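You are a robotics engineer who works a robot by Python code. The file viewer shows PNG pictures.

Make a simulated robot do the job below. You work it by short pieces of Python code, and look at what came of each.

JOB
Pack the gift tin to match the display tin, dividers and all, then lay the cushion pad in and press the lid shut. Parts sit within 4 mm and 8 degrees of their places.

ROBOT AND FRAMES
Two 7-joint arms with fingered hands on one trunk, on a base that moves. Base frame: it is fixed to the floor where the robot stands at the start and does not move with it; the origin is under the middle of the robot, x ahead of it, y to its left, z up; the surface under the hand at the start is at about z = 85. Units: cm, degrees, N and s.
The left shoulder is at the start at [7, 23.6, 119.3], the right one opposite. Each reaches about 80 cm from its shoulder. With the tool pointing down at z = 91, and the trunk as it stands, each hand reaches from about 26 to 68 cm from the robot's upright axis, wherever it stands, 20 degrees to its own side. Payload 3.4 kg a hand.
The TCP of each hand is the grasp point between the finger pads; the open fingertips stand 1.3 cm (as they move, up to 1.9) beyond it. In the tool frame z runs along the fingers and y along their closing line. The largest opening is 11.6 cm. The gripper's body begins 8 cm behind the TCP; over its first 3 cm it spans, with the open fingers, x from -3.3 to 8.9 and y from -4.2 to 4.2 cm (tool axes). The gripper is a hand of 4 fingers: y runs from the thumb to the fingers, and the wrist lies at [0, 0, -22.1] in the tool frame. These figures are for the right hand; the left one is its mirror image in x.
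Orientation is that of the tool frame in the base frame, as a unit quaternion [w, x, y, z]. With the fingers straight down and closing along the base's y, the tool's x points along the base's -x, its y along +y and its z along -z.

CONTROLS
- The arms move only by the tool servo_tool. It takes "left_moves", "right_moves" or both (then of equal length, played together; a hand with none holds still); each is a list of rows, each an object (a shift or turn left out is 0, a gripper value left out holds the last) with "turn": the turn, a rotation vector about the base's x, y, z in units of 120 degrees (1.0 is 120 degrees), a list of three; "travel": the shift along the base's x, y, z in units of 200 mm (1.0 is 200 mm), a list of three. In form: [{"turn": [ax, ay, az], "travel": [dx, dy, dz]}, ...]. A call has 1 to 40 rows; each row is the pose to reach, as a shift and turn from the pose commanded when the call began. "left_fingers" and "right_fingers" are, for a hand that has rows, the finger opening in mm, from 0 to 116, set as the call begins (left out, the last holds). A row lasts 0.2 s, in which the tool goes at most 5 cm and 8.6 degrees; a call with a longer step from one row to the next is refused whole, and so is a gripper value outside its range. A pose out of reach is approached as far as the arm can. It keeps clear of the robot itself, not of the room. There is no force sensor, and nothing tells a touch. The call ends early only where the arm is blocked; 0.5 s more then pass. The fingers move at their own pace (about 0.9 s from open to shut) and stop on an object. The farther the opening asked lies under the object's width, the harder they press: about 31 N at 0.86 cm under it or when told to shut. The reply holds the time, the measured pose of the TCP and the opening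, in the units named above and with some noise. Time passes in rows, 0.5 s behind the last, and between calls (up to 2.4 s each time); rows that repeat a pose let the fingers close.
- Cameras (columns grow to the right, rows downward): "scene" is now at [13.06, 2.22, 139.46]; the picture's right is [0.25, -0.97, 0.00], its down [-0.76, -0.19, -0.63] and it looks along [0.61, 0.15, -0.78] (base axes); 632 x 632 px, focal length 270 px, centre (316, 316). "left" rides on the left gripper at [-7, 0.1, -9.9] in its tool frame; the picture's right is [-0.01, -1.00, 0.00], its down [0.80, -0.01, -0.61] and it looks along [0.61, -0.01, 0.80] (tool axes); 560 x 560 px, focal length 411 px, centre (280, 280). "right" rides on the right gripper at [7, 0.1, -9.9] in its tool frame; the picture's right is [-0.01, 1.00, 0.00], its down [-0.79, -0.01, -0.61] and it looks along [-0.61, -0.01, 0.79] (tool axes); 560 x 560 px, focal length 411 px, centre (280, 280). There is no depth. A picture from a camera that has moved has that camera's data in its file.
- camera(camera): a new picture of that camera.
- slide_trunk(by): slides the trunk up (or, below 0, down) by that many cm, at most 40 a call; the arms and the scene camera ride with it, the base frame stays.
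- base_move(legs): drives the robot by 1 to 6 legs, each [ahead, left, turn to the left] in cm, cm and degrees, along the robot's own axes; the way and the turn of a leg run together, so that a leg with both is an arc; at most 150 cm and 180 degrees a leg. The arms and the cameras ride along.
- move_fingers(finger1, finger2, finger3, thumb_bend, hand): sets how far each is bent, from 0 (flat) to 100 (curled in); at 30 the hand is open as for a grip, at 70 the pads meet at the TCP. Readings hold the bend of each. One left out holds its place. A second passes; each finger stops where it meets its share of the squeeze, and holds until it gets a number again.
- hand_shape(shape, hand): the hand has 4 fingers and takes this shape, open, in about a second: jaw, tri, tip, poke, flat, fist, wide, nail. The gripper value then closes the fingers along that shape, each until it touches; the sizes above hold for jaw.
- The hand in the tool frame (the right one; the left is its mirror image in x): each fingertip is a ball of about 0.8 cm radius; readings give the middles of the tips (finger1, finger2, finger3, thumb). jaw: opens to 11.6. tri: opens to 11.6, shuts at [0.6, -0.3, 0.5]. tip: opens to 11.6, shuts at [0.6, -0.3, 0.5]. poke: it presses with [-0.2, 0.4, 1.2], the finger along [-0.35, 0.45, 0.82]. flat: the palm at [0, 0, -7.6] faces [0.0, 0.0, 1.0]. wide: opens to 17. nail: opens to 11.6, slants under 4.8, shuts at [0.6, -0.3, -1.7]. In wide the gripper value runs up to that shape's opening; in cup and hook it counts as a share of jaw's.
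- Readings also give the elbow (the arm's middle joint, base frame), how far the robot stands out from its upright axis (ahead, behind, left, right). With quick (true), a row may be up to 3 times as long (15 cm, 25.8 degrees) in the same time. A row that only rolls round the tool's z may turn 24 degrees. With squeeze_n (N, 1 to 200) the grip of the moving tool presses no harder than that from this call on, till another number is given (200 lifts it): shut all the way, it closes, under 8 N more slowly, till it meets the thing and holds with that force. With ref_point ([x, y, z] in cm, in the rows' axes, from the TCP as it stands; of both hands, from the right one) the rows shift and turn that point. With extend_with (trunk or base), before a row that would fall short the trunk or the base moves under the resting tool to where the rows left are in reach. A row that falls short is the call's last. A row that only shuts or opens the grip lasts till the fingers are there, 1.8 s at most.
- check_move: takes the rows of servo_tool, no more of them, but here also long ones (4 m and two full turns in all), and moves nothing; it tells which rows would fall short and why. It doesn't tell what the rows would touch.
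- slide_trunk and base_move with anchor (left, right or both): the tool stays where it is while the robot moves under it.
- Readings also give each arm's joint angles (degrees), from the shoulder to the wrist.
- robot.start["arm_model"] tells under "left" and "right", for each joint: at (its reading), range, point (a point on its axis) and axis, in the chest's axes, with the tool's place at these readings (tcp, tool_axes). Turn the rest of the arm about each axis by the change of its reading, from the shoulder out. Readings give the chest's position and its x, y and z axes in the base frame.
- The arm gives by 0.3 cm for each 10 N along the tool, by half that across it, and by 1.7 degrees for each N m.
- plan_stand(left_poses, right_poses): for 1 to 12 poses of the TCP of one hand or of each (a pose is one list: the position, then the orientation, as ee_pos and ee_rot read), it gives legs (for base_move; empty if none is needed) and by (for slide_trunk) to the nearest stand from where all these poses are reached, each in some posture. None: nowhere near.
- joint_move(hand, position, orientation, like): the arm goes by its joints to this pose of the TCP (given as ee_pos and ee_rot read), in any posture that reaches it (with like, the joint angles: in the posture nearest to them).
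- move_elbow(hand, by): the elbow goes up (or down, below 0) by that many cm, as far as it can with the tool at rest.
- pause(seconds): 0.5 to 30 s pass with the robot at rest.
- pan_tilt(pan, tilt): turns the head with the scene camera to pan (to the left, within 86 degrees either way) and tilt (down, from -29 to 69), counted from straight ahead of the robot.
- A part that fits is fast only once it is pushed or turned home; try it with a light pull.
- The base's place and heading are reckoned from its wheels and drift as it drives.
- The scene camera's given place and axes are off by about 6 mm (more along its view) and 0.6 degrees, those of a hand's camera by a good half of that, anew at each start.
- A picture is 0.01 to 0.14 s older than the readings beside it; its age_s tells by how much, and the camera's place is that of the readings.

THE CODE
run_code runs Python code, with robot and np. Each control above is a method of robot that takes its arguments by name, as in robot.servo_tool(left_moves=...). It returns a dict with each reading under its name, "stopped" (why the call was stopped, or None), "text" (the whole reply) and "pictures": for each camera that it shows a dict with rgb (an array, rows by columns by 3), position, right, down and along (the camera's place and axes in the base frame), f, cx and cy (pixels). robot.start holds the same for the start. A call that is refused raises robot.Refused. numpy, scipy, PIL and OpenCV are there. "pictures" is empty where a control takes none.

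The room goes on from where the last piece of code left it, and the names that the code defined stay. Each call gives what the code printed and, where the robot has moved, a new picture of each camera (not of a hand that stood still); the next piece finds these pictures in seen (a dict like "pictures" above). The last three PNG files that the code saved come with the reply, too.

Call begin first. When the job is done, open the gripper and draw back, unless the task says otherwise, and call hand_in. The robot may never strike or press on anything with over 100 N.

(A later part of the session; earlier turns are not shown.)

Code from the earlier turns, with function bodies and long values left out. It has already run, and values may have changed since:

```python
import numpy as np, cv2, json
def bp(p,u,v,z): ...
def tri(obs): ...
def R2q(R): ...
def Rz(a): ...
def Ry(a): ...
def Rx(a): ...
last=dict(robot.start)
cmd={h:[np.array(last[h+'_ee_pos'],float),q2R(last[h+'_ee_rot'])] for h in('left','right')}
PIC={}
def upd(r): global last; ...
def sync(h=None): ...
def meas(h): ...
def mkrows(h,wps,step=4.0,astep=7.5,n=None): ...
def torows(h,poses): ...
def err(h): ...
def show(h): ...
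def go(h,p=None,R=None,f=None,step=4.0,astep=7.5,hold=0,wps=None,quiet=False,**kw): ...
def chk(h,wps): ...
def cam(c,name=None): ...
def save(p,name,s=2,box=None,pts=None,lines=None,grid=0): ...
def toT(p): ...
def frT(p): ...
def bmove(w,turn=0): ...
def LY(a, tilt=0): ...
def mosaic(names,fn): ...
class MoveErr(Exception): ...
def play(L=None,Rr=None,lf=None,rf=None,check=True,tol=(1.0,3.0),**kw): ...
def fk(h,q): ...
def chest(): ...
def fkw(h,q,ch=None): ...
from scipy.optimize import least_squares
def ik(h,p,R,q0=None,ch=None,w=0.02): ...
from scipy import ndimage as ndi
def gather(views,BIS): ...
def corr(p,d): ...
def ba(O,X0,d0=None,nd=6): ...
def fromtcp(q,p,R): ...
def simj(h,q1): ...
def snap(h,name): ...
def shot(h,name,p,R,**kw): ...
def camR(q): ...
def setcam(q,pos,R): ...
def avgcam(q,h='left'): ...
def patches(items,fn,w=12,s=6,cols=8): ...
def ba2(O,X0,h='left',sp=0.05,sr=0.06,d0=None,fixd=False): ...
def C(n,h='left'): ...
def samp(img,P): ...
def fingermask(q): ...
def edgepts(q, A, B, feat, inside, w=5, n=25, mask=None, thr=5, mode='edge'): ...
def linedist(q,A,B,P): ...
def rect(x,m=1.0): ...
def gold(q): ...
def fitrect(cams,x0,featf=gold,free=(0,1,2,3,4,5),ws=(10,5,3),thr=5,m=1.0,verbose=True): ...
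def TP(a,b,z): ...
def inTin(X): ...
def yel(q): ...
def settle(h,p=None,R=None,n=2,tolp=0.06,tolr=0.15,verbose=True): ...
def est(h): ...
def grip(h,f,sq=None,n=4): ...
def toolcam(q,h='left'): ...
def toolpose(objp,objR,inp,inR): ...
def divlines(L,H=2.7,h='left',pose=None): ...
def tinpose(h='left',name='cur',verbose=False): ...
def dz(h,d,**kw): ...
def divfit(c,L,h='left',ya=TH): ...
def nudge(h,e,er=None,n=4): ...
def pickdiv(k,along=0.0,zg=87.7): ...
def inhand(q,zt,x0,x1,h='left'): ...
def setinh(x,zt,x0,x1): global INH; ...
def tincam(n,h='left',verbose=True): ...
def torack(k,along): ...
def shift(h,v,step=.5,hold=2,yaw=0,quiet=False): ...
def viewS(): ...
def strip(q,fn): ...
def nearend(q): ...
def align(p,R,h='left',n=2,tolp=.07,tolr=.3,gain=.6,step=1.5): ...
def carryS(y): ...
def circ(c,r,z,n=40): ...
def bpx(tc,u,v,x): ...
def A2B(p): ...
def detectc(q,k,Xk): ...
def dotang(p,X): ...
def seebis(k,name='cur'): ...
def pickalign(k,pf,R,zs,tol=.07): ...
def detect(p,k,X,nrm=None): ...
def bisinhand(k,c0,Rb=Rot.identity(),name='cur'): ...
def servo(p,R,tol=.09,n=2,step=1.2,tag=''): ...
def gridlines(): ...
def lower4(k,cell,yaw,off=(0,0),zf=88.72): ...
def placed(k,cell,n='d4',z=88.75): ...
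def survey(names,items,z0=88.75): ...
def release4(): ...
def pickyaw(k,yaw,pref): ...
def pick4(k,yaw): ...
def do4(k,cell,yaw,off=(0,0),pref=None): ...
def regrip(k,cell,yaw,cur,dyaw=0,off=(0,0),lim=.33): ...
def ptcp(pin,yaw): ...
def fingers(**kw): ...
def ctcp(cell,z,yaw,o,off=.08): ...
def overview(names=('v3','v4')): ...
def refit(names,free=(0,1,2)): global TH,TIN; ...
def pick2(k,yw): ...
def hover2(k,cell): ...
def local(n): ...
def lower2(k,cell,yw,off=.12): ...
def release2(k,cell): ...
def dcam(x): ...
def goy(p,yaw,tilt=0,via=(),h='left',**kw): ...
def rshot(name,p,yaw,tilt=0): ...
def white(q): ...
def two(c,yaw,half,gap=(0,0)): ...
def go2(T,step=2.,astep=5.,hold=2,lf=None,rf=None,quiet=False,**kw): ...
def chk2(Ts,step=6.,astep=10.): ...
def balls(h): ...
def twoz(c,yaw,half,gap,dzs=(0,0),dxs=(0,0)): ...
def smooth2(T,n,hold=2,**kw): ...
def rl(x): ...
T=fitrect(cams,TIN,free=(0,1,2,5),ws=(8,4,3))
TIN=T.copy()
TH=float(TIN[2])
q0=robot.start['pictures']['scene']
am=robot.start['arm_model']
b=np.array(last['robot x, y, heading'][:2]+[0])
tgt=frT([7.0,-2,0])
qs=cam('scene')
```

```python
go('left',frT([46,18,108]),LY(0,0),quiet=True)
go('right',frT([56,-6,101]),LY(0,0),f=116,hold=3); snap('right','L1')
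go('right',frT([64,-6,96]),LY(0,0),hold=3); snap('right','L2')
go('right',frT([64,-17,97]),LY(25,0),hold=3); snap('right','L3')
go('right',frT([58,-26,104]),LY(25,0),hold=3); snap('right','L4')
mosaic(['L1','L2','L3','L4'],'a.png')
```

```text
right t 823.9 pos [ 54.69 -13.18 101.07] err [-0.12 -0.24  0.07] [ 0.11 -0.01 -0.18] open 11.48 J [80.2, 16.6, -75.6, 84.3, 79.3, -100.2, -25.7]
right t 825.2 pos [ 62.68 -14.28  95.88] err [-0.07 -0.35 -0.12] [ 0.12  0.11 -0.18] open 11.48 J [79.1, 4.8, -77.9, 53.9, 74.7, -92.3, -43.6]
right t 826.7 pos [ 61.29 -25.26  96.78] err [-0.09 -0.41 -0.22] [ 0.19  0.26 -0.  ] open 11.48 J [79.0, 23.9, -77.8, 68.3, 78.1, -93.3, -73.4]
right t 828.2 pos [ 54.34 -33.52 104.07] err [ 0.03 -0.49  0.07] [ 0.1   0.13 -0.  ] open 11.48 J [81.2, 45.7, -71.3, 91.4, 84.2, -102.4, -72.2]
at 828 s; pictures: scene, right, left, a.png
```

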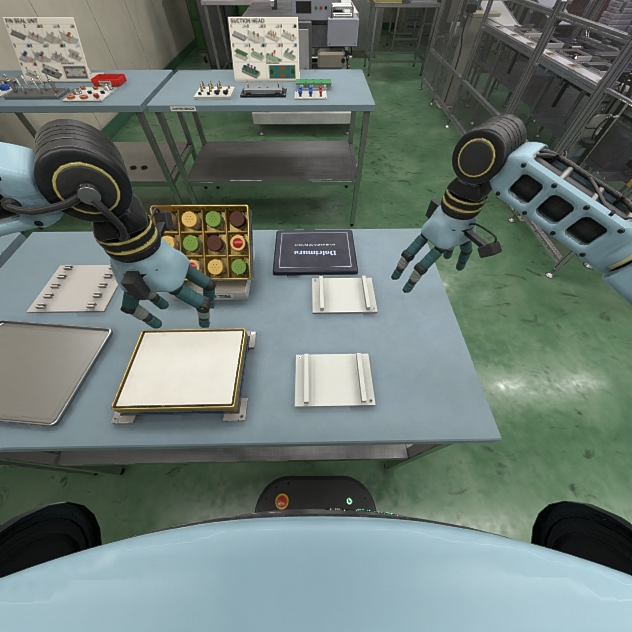

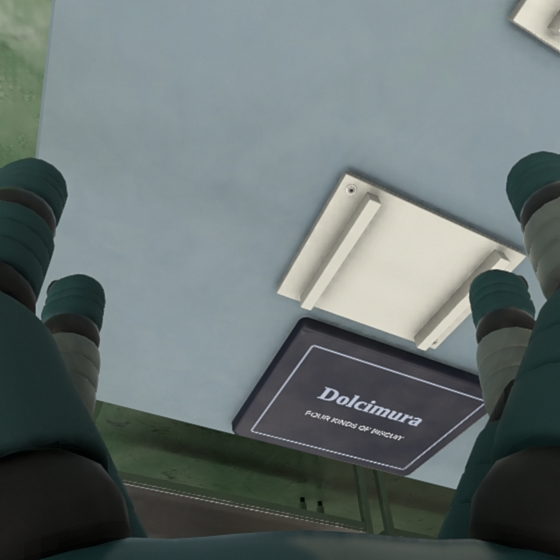

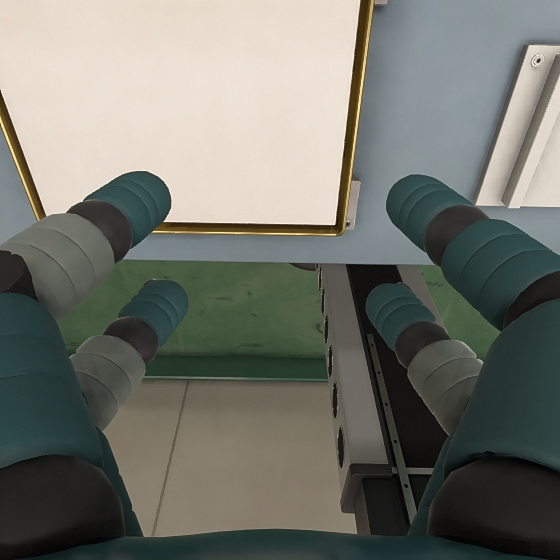

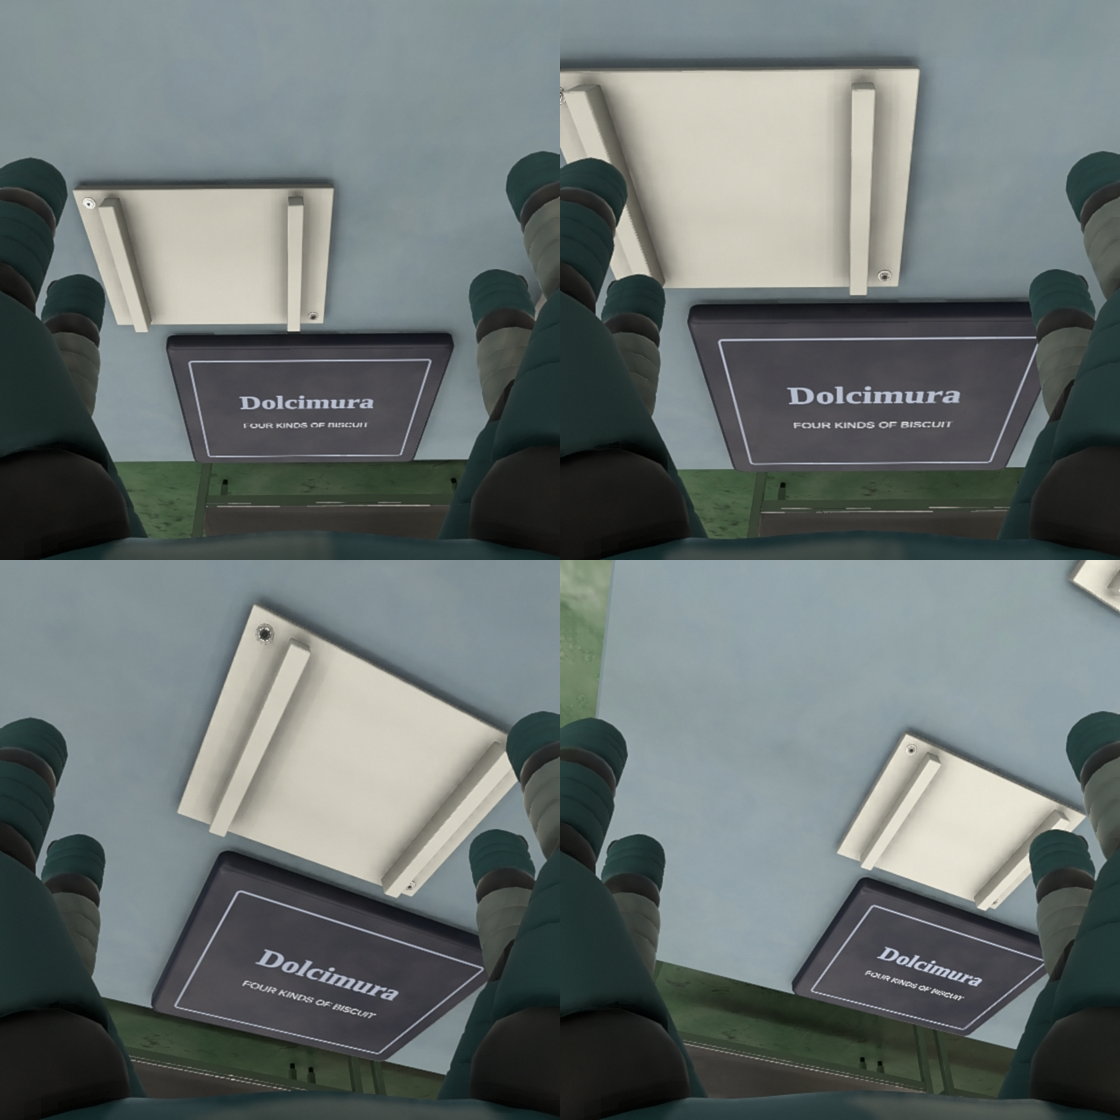

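```python
go('left',wps=[(frT([58,4,110]),LY(0,-20)),(frT([74,-1,106]),LY(0,-38))],f=116,hold=3); snap('left','L5')
go('left',frT([76,1,110]),LY(15,-45),hold=3); snap('left','L6')
save(PIC['L5'],'a.png',2); save(PIC['L6'],'b.png',2)
```

```text
left t 831.5 pos [ 73.32 -10.58 105.93] err [ 0.02 -0.36 -0.07] [-0.    0.01  0.13] open 11.54 J [107.0, 9.4, -113.6, 70.4, -103.5, 59.4, -19.4]
left t 833.2 pos [ 75.52  -8.81 110.  ] err [-0.01 -0.33  0.  ] [ 0.07 -0.26  0.13] open 11.54 J [111.2, 3.6, -117.3, 64.6, -105.5, 66.4, -6.0]
at 833 s; pictures: scene, left, a.png, b.png
```

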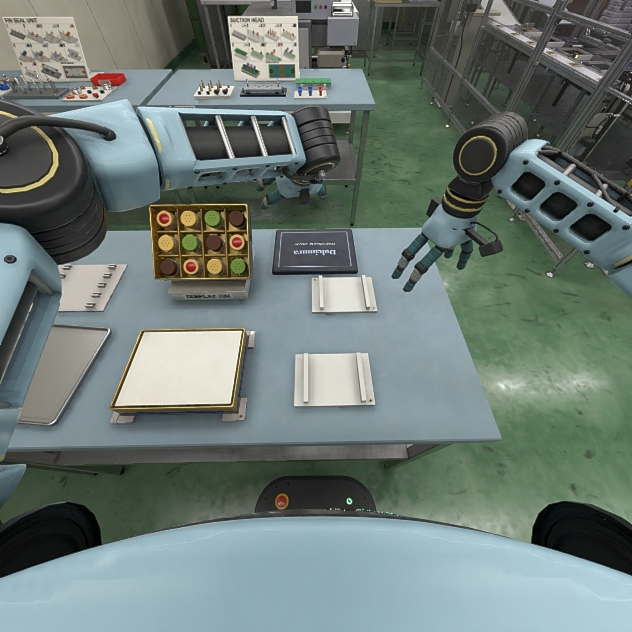

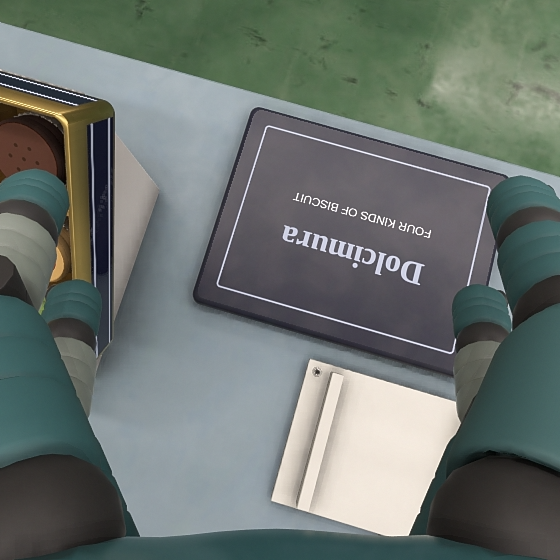

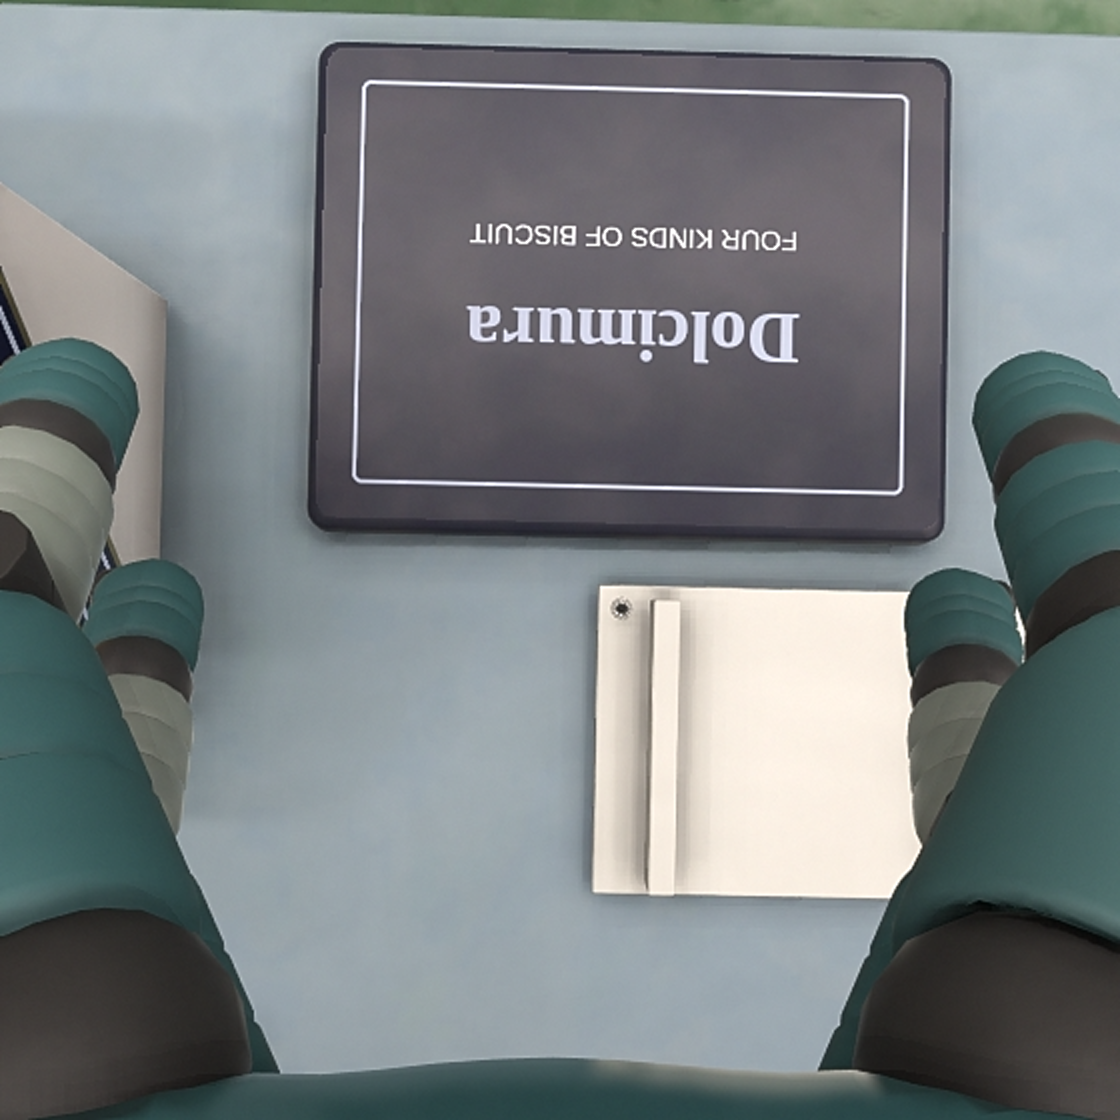

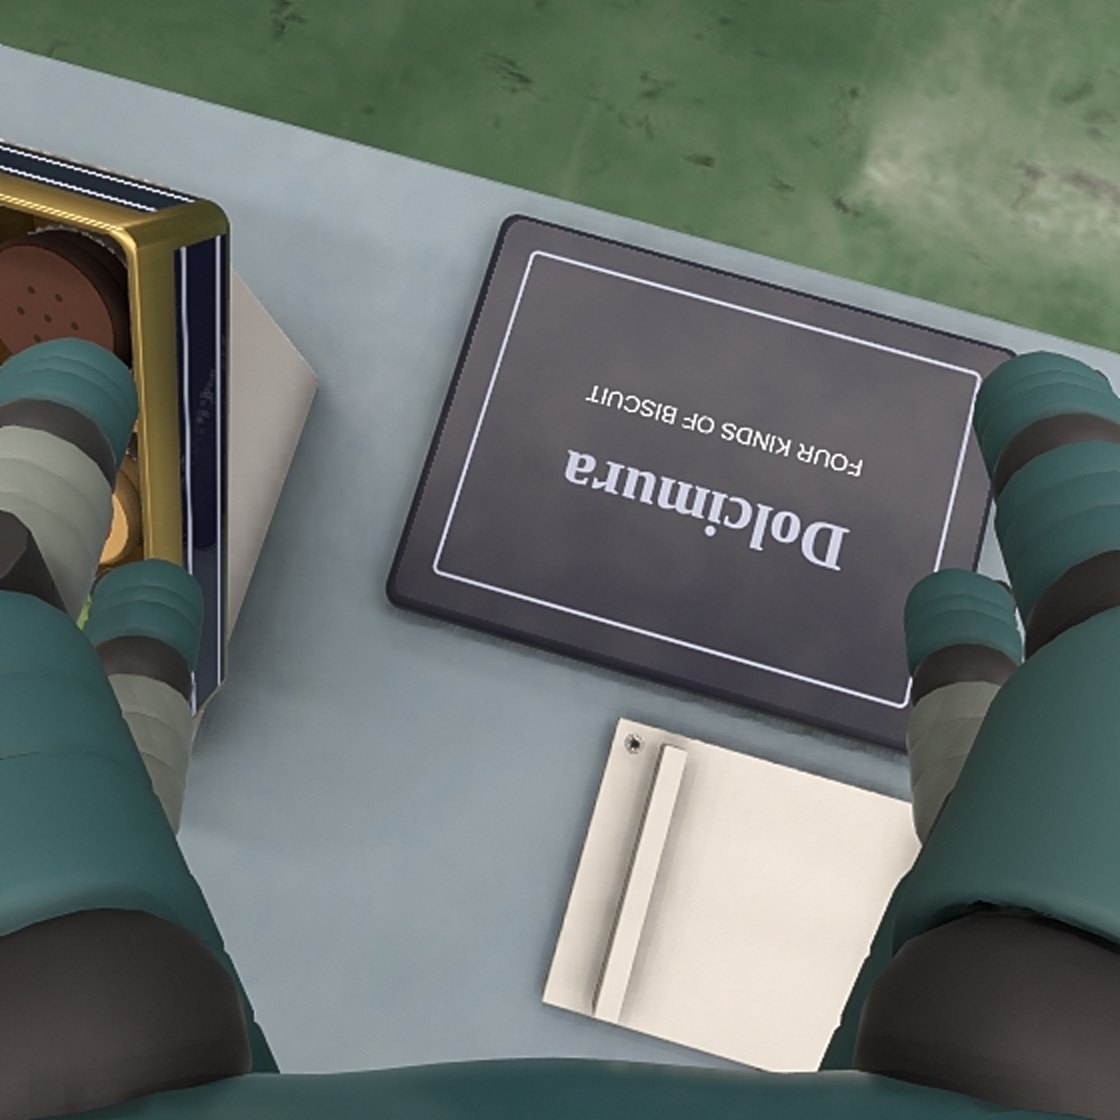

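```python
def lum(q): return q['rgb'].astype(float).mean(2)
def fitframe(cams,x0,free=(0,1,2,3,4,5),ws=(12,6,4),verbose=True):
    x=np.array(x0,float); free=list(free); F=[lum(q) for q in cams]; Ms=[fingermask2(q) for q in cams]
    for w in ws:
        obs=[]
        for q,f,M in zip(cams,F,Ms):
            for i,(A,B,ins) in enumerate(rect(x,1.0)):
                P=edgepts(q,A,B,f,ins,w=w,mask=M,thr=25,mode='ridge')
                if len(P)>2: obs.append((q,i,P))
        def fun(y):
            xx=x.copy(); xx[free]=y; r=rect(xx,1.0); return np.concatenate([linedist(q,r[i][0],r[i][1],P) for q,i,P in obs])
        s=least_squares(fun,x[free],loss='soft_l1',f_scale=.7); x[free]=s.x
    if verbose:
        r=rect(x,1.0); print([(i,len(P),round(float(np.median(linedist(q,r[i][0],r[i][1],P))),1)) for q,i,P in obs])
    return x
def fingermask2(q):
    im=q['rgb'].astype(float)
    m=((im[...,0]<0.72*im[...,2])&(im[...,1]>0.9*im[...,2])&(im.max(2)<150))
    m=ndi.binary_opening(m,iterations=2); m[525:]=True
    return ndi.binary_dilation(m,iterations=8)
CL={n:C(n,'right') for n in('L1','L2','L3','L4')}; CL.update({n:C(n,'left') for n in('L5','L6')})
c5,c6=CL['L5'],CL['L6']
cs=np.array([bp(c5,u/2,v/2,86.35) for u,v in[(366,81),(908,97),(902,493),(353,481)]]); print([toT(c) for c in cs])
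x0=[*cs.mean(0)[:2],TH,np.linalg.norm(cs[0]-cs[3]),np.linalg.norm(cs[0]-cs[1]),86.35]
FR=fitframe(list(CL.values()),x0); print(FR,toT([FR[0],FR[1],0]))
for ns in (['L1','L2','L3','L4'],['L5','L6']):
    print(ns,fitframe([CL[n] for n in ns],FR,free=(0,1,2,5),ws=(6,4)))
save(c5,'a.png',2,lines=rl(FR)); save(CL['L2'],'b.png',3,box=(100,270,500,490),lines=rl(FR),grid=20)
save(CL['L3'],'c.png',3,box=(130,260,500,520),lines=rl(FR),grid=20)
# display tin / stand
print('stand corner',[toT(x) for x in [tri([(c5,166/2,300/2),(c6,319/2,380/2)])[0],bp(c5,166/2,300/2,85.05)]])
print('rest plate',[toT(bp(c5,u/2,v/2,85.45)) for u,v in[(599,586),(593,891)]],'rail',[toT(tri([(c5,a/2,b/2),(c6,c/2,d/2)])[0]) for a,b,c,d in[(656,600,667,745),(680,601,687,751),(674,894,617,1023)]])
```

```text
[array([92.37,  6.21, 86.35]), array([ 92.17, -14.77,  86.35]), array([ 76.79, -14.67,  86.35]), array([76.92,  6.42, 86.35])]
[(0, 25, -0.4), (1, 25, -0.0), (2, 25, -0.3), (3, 25, -0.7), (0, 25, -0.6), (1, 25, -0.5), (2, 25, -0.5), (3, 25, -0.2), (0, 25, 0.5), (1, 25, 0.5), (2, 25, 0.2), (3, 25, -0.2), (0, 25, -0.0), (1, 25, 0.2), (2, 25, 0.1), (3, 25, -0.3), (0, 25, -0.2), (1, 25, -0.7), (2, 25, 0.1), (3, 25, 0.7), (0, 25, 0.8), (1, 25, 0.9), (2, 14, 0.7), (3, 25, 0.5)]
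[ 83.36 -14.64  -7.54  15.38  20.96  86.5 ] [84.54 -4.13  0.  ]
[(0, 25, -0.3), (1, 25, -0.0), (2, 25, -0.1), (3, 25, -0.5), (0, 25, -0.5), (1, 25, -0.4), (2, 25, -0.1), (3, 25, 0.0), (0, 25, 0.6), (1, 25, 0.6), (2, 25, 0.5), (3, 25, -0.0), (0, 25, 0.0), (1, 25, 0.2), (2, 25, 0.3), (3, 25, -0.2)]
['L1', 'L2', 'L3', 'L4'] [ 83.36 -14.62  -7.5   15.38  20.96  86.5 ]
[(0, 25, -0.5), (1, 25, -0.6), (2, 25, -0.1), (3, 25, -0.0), (0, 25, 0.6), (1, 25, 0.9), (2, 14, 0.5), (3, 25, -0.1)]
['L5', 'L6'] [ 83.38 -14.69  -7.57  15.38  20.96  86.44]
stand corner [array([84.32, 14.5 , 84.64]), array([84.17, 14.31, 85.05])]
rest plate [array([73.02, -3.1 , 85.45]), array([61.08, -3.03, 85.45])] rail [array([72.59, -5.15, 87.19]), array([72.51, -6.34, 85.32]), array([62.21, -5.73, 88.59])]
at 833 s; pictures: a.png, b.png, c.png
```

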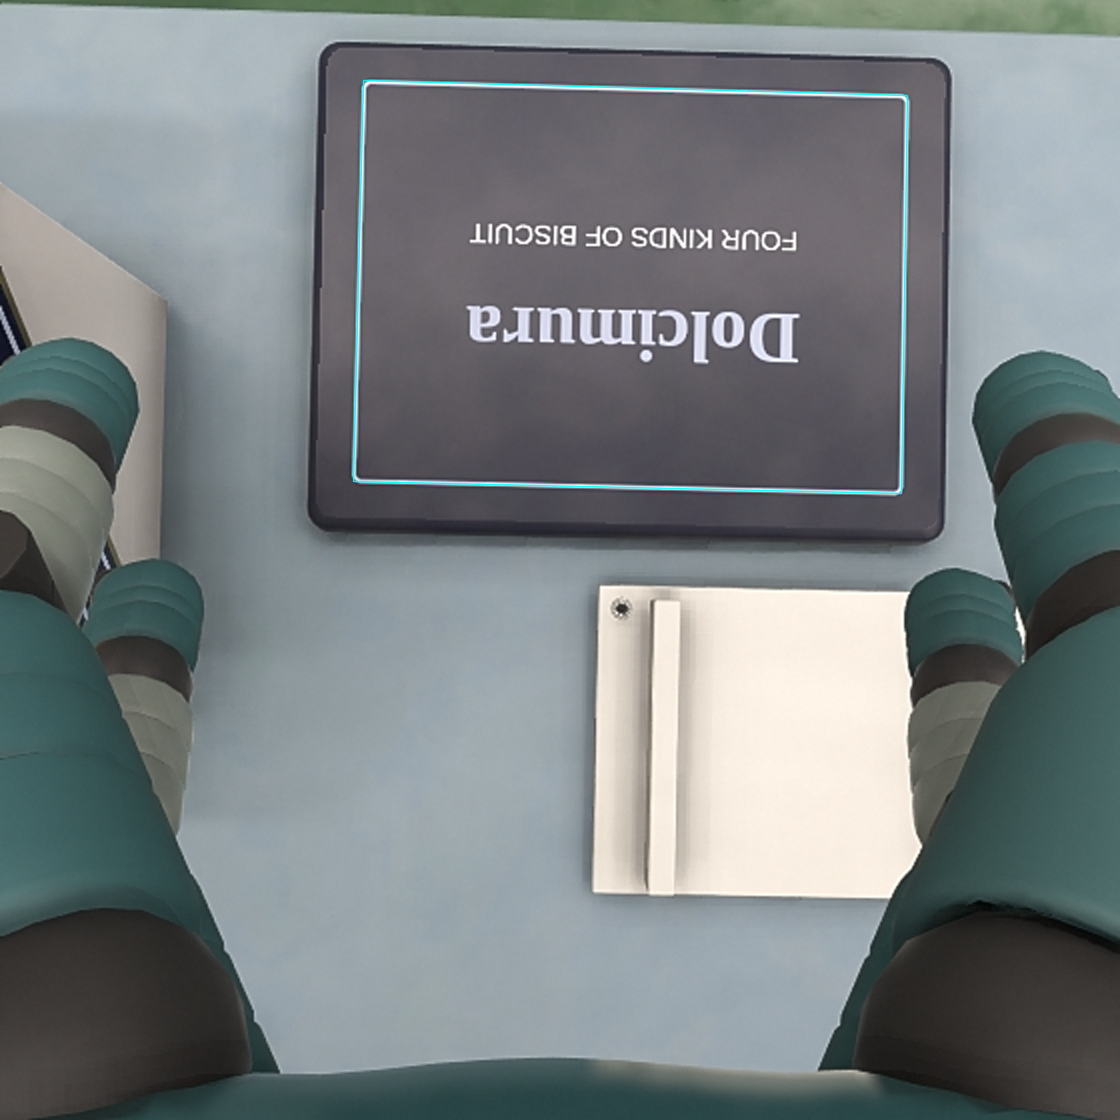

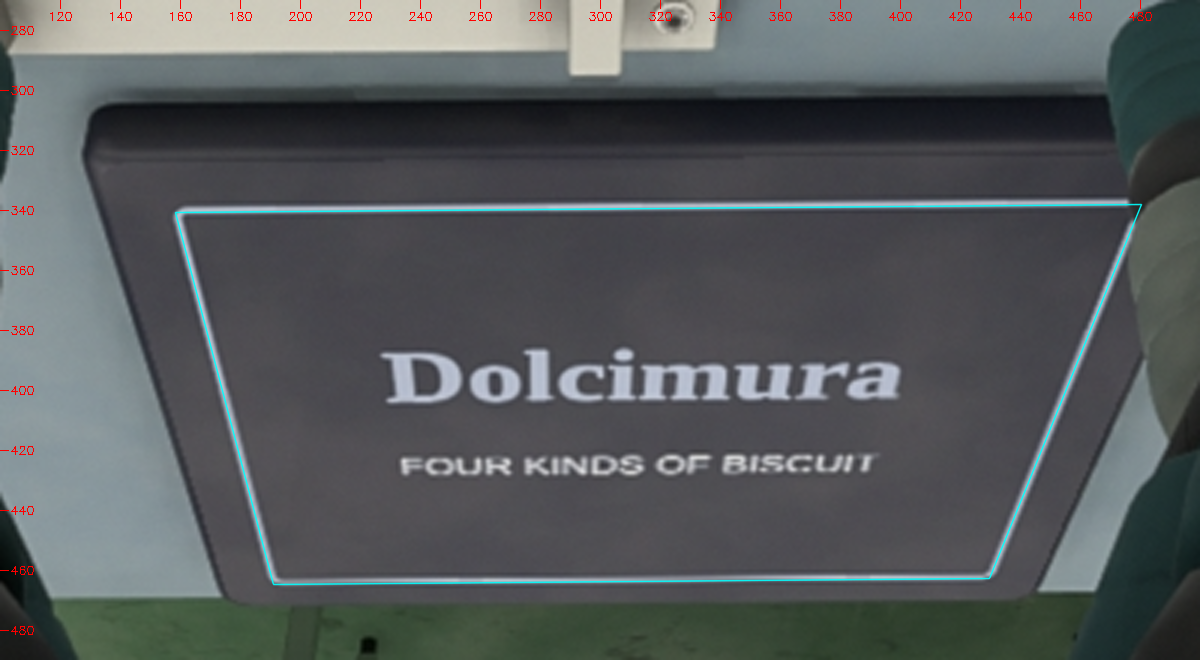

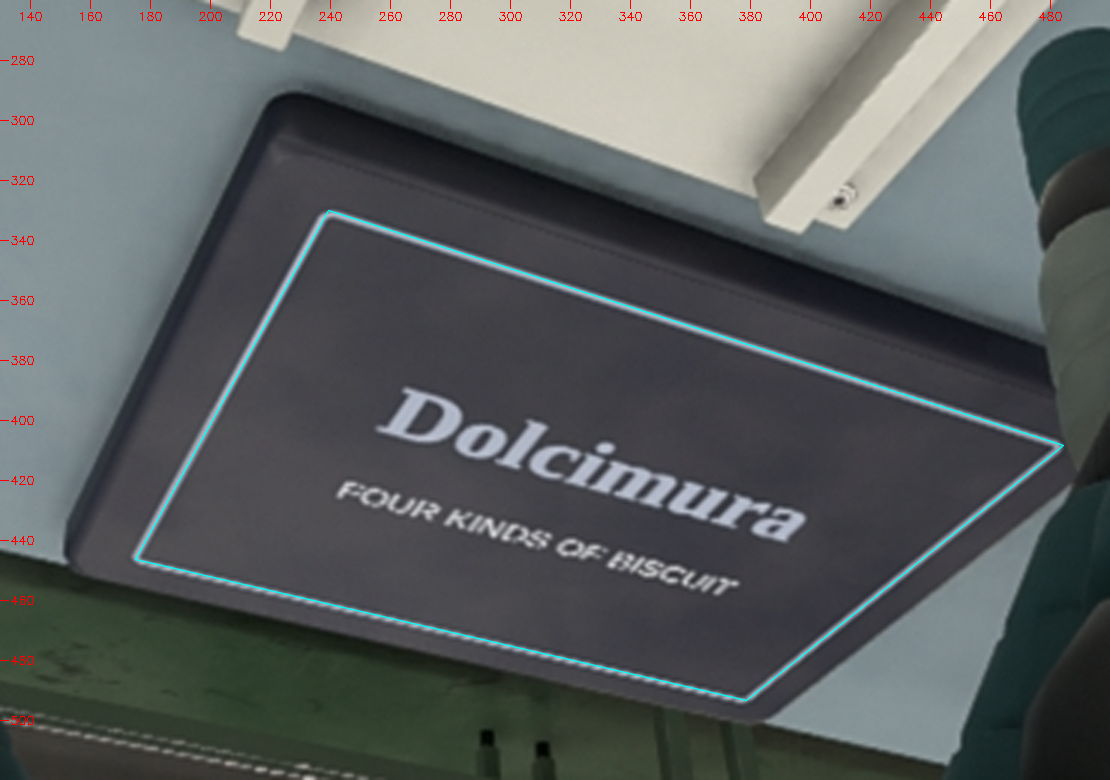

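```python
def dark(q): return -q['rgb'].astype(float).mean(2)
fm_old=fingermask; fingermask=fingermask2
LID=fitrect(list(CL.values()),[FR[0],FR[1],FR[2],18.6,24.3,86.3],featf=dark,free=(0,1,2,3,4),ws=(6,4,3),m=1.5); print(LID)
LID2=fitrect(list(CL.values()),LID,featf=dark,free=(0,1,2,3,4,5),ws=(4,3),m=1.5); print(LID2)
fingermask=fm_old
c2=CL['L2']
print('near bottom edge',[toT(bp(c2,u,v,85.05)) for u,v in[(160,304.3),(300,303),(450,302)]])
print('table far edge',[toT(bp(c5,u/2,v/2,85.05)) for u,v in[(100,6),(1000,33)]])
qs=cam('scene','S5'); save(qs,'a.png',6,box=(140,190,330,320),grid=20)
save(c6,'b.png',4,box=(0,50,200,400),grid=20)
save(PIC['pr11'],'c.png',4,box=(150,300,350,540),grid=20)
```

```text
[(2, 5, 0.1), (3, 5, -0.5), (2, 5, -0.3), (3, 3, -0.0), (3, 3, 0.0), (3, 4, -0.0), (1, 25, -0.6), (2, 4, 0.6), (3, 4, 0.3), (1, 25, 1.0), (3, 4, -0.1)]
[ 60.13 -11.55  -7.58  65.56  24.51  86.3 ]
[(2, 7, 0.0), (3, 6, -0.5), (2, 6, -0.3), (3, 4, -0.0), (3, 5, -0.1), (3, 5, -0.1), (1, 25, -0.6), (2, 6, 0.4), (3, 6, 0.4), (1, 25, 1.0), (3, 6, 0.0)]
[ 39.57  -8.82  -7.57 107.08  24.55  86.27]
near bottom edge [array([ 74.9 , -14.43,  85.05]), array([74.95, -5.31, 85.05]), array([75.03,  4.47, 85.05])]
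table far edge [array([95.96, 17.21, 85.05]), array([ 95.63, -19.05,  85.05])]
at 833 s; pictures: a.png, b.png, c.png
```

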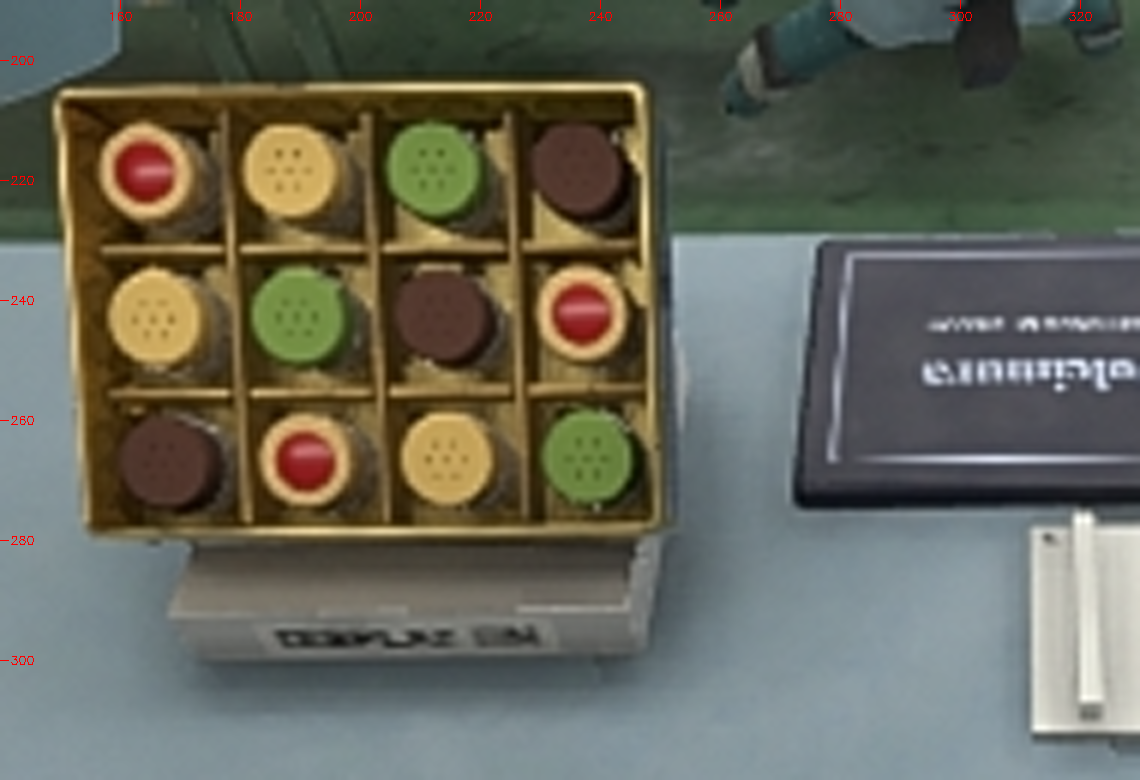

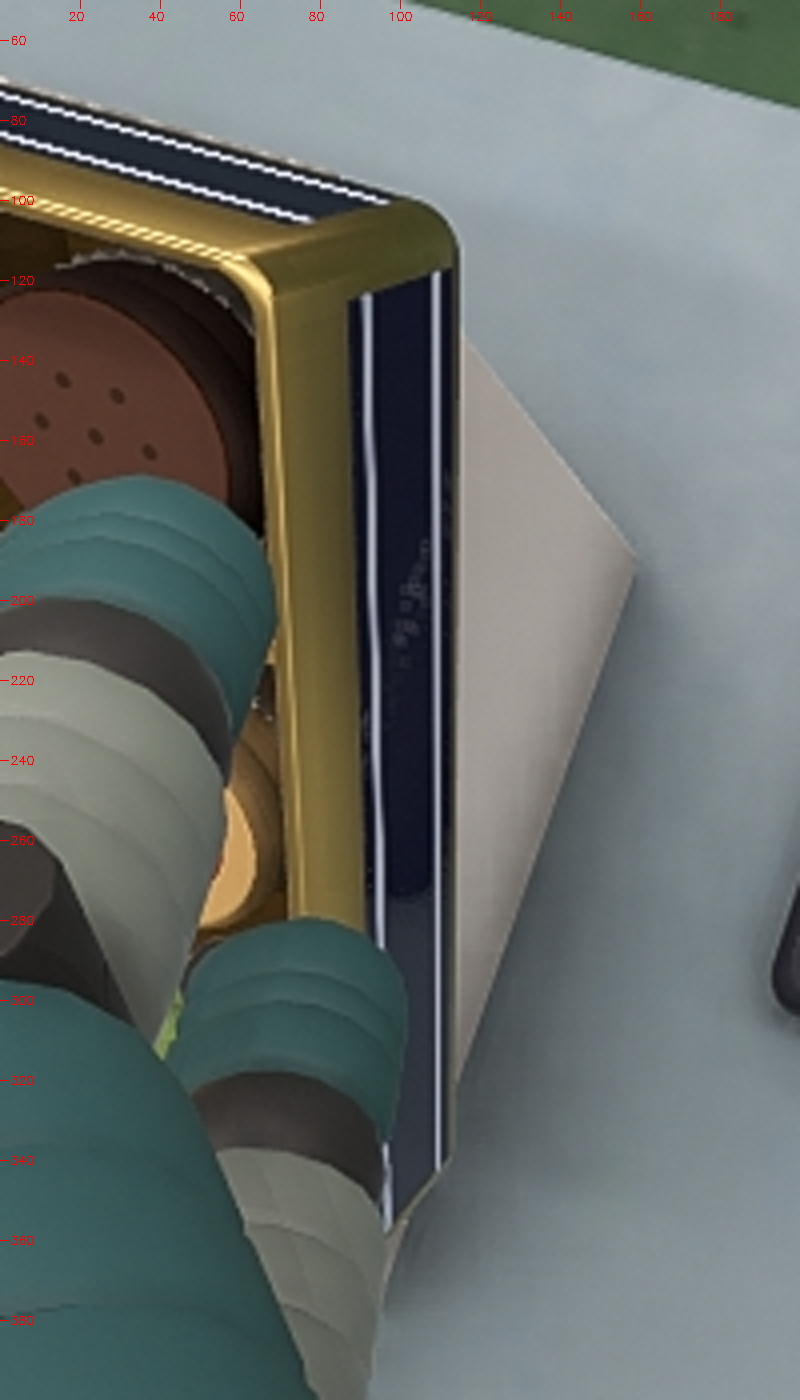

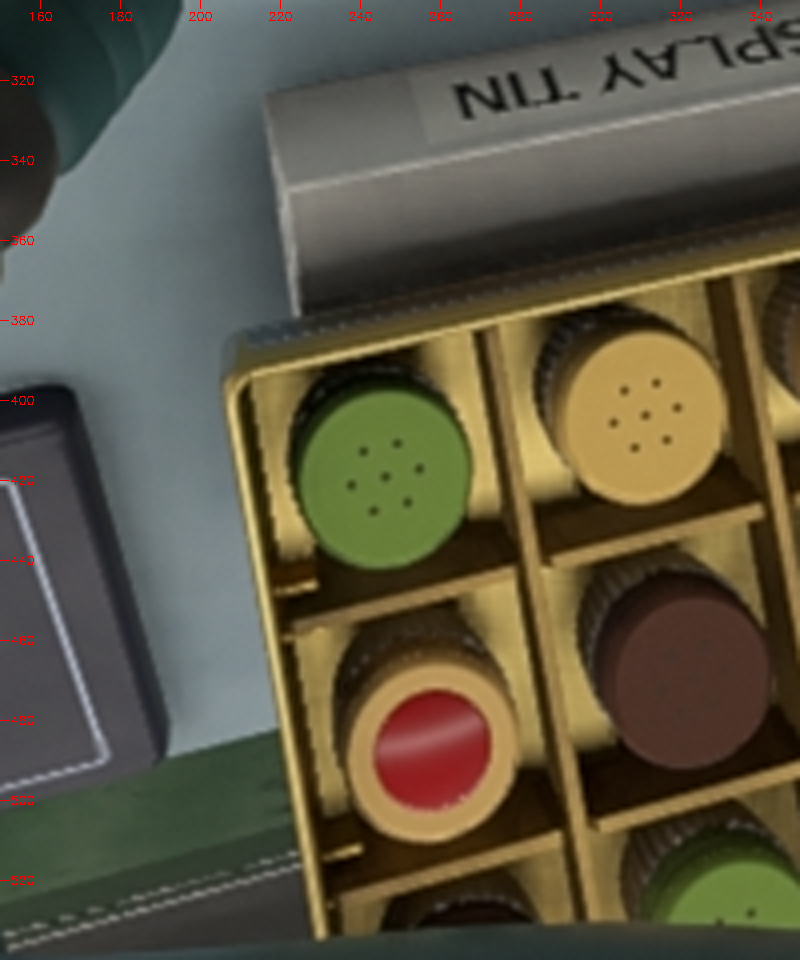

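```python
fingermask=fingermask2
LID=fitrect(list(CL.values()),[FR[0],FR[1],FR[2],18.8,24.5,86.3],featf=dark,free=(3,4),ws=(5,4,3),m=1.5); print(LID)
fingermask=fm_old
save(c5,'a.png',4,box=(140,10,340,290),lines=rl(LID))
go('left',wps=[(frT([60,8,112]),LY(0,-20)),(frT([46,10,108]),LY(0,0))],f=59)
go('right',frT([46,-16,108]),LY(0,0),f=59)
print(last['stands out'],last['left_elbow'],last['right_elbow'])
upd(robot.pan_tilt(pan=-70,tilt=45)); qs=cam('scene','S6'); save(qs,'b.png',2)
upd(robot.pan_tilt(pan=-35,tilt=45)); qs=cam('scene','S7'); save(qs,'c.png',2)
```

```text
[(2, 25, 0.0), (3, 25, -0.5), (2, 25, -0.4), (3, 16, 0.0), (3, 19, 0.1), (3, 22, 0.0), (1, 25, -0.6), (2, 25, 0.3), (3, 25, 0.4), (1, 25, 1.0), (2, 4, 1.0), (3, 25, -0.1)]
[ 83.36 -14.64  -7.54  18.68  24.53  86.3 ]
left t 836.2 pos [ 46.83   3.74 108.02] err [-0.06 -0.45  0.02] [ 0.22 -0.13 -0.06] open 5.88 J [121.4, 44.4, -107.9, 120.2, -68.8, 83.6, -17.7]
right t 837.7 pos [ 43.65 -22.14 107.71] err [ 0.   -0.53 -0.29] [-0.11  0.01  0.17] open 5.74 J [83.7, 42.9, -68.6, 118.5, 94.1, -107.1, -16.1]
[48.1, 26.3, 47.6, 47.2] [38.43, 32.99, 132.44] [29.27, -47.53, 121.04]
at 841 s; pictures: scene, right, left, a.png, b.png, c.png
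```

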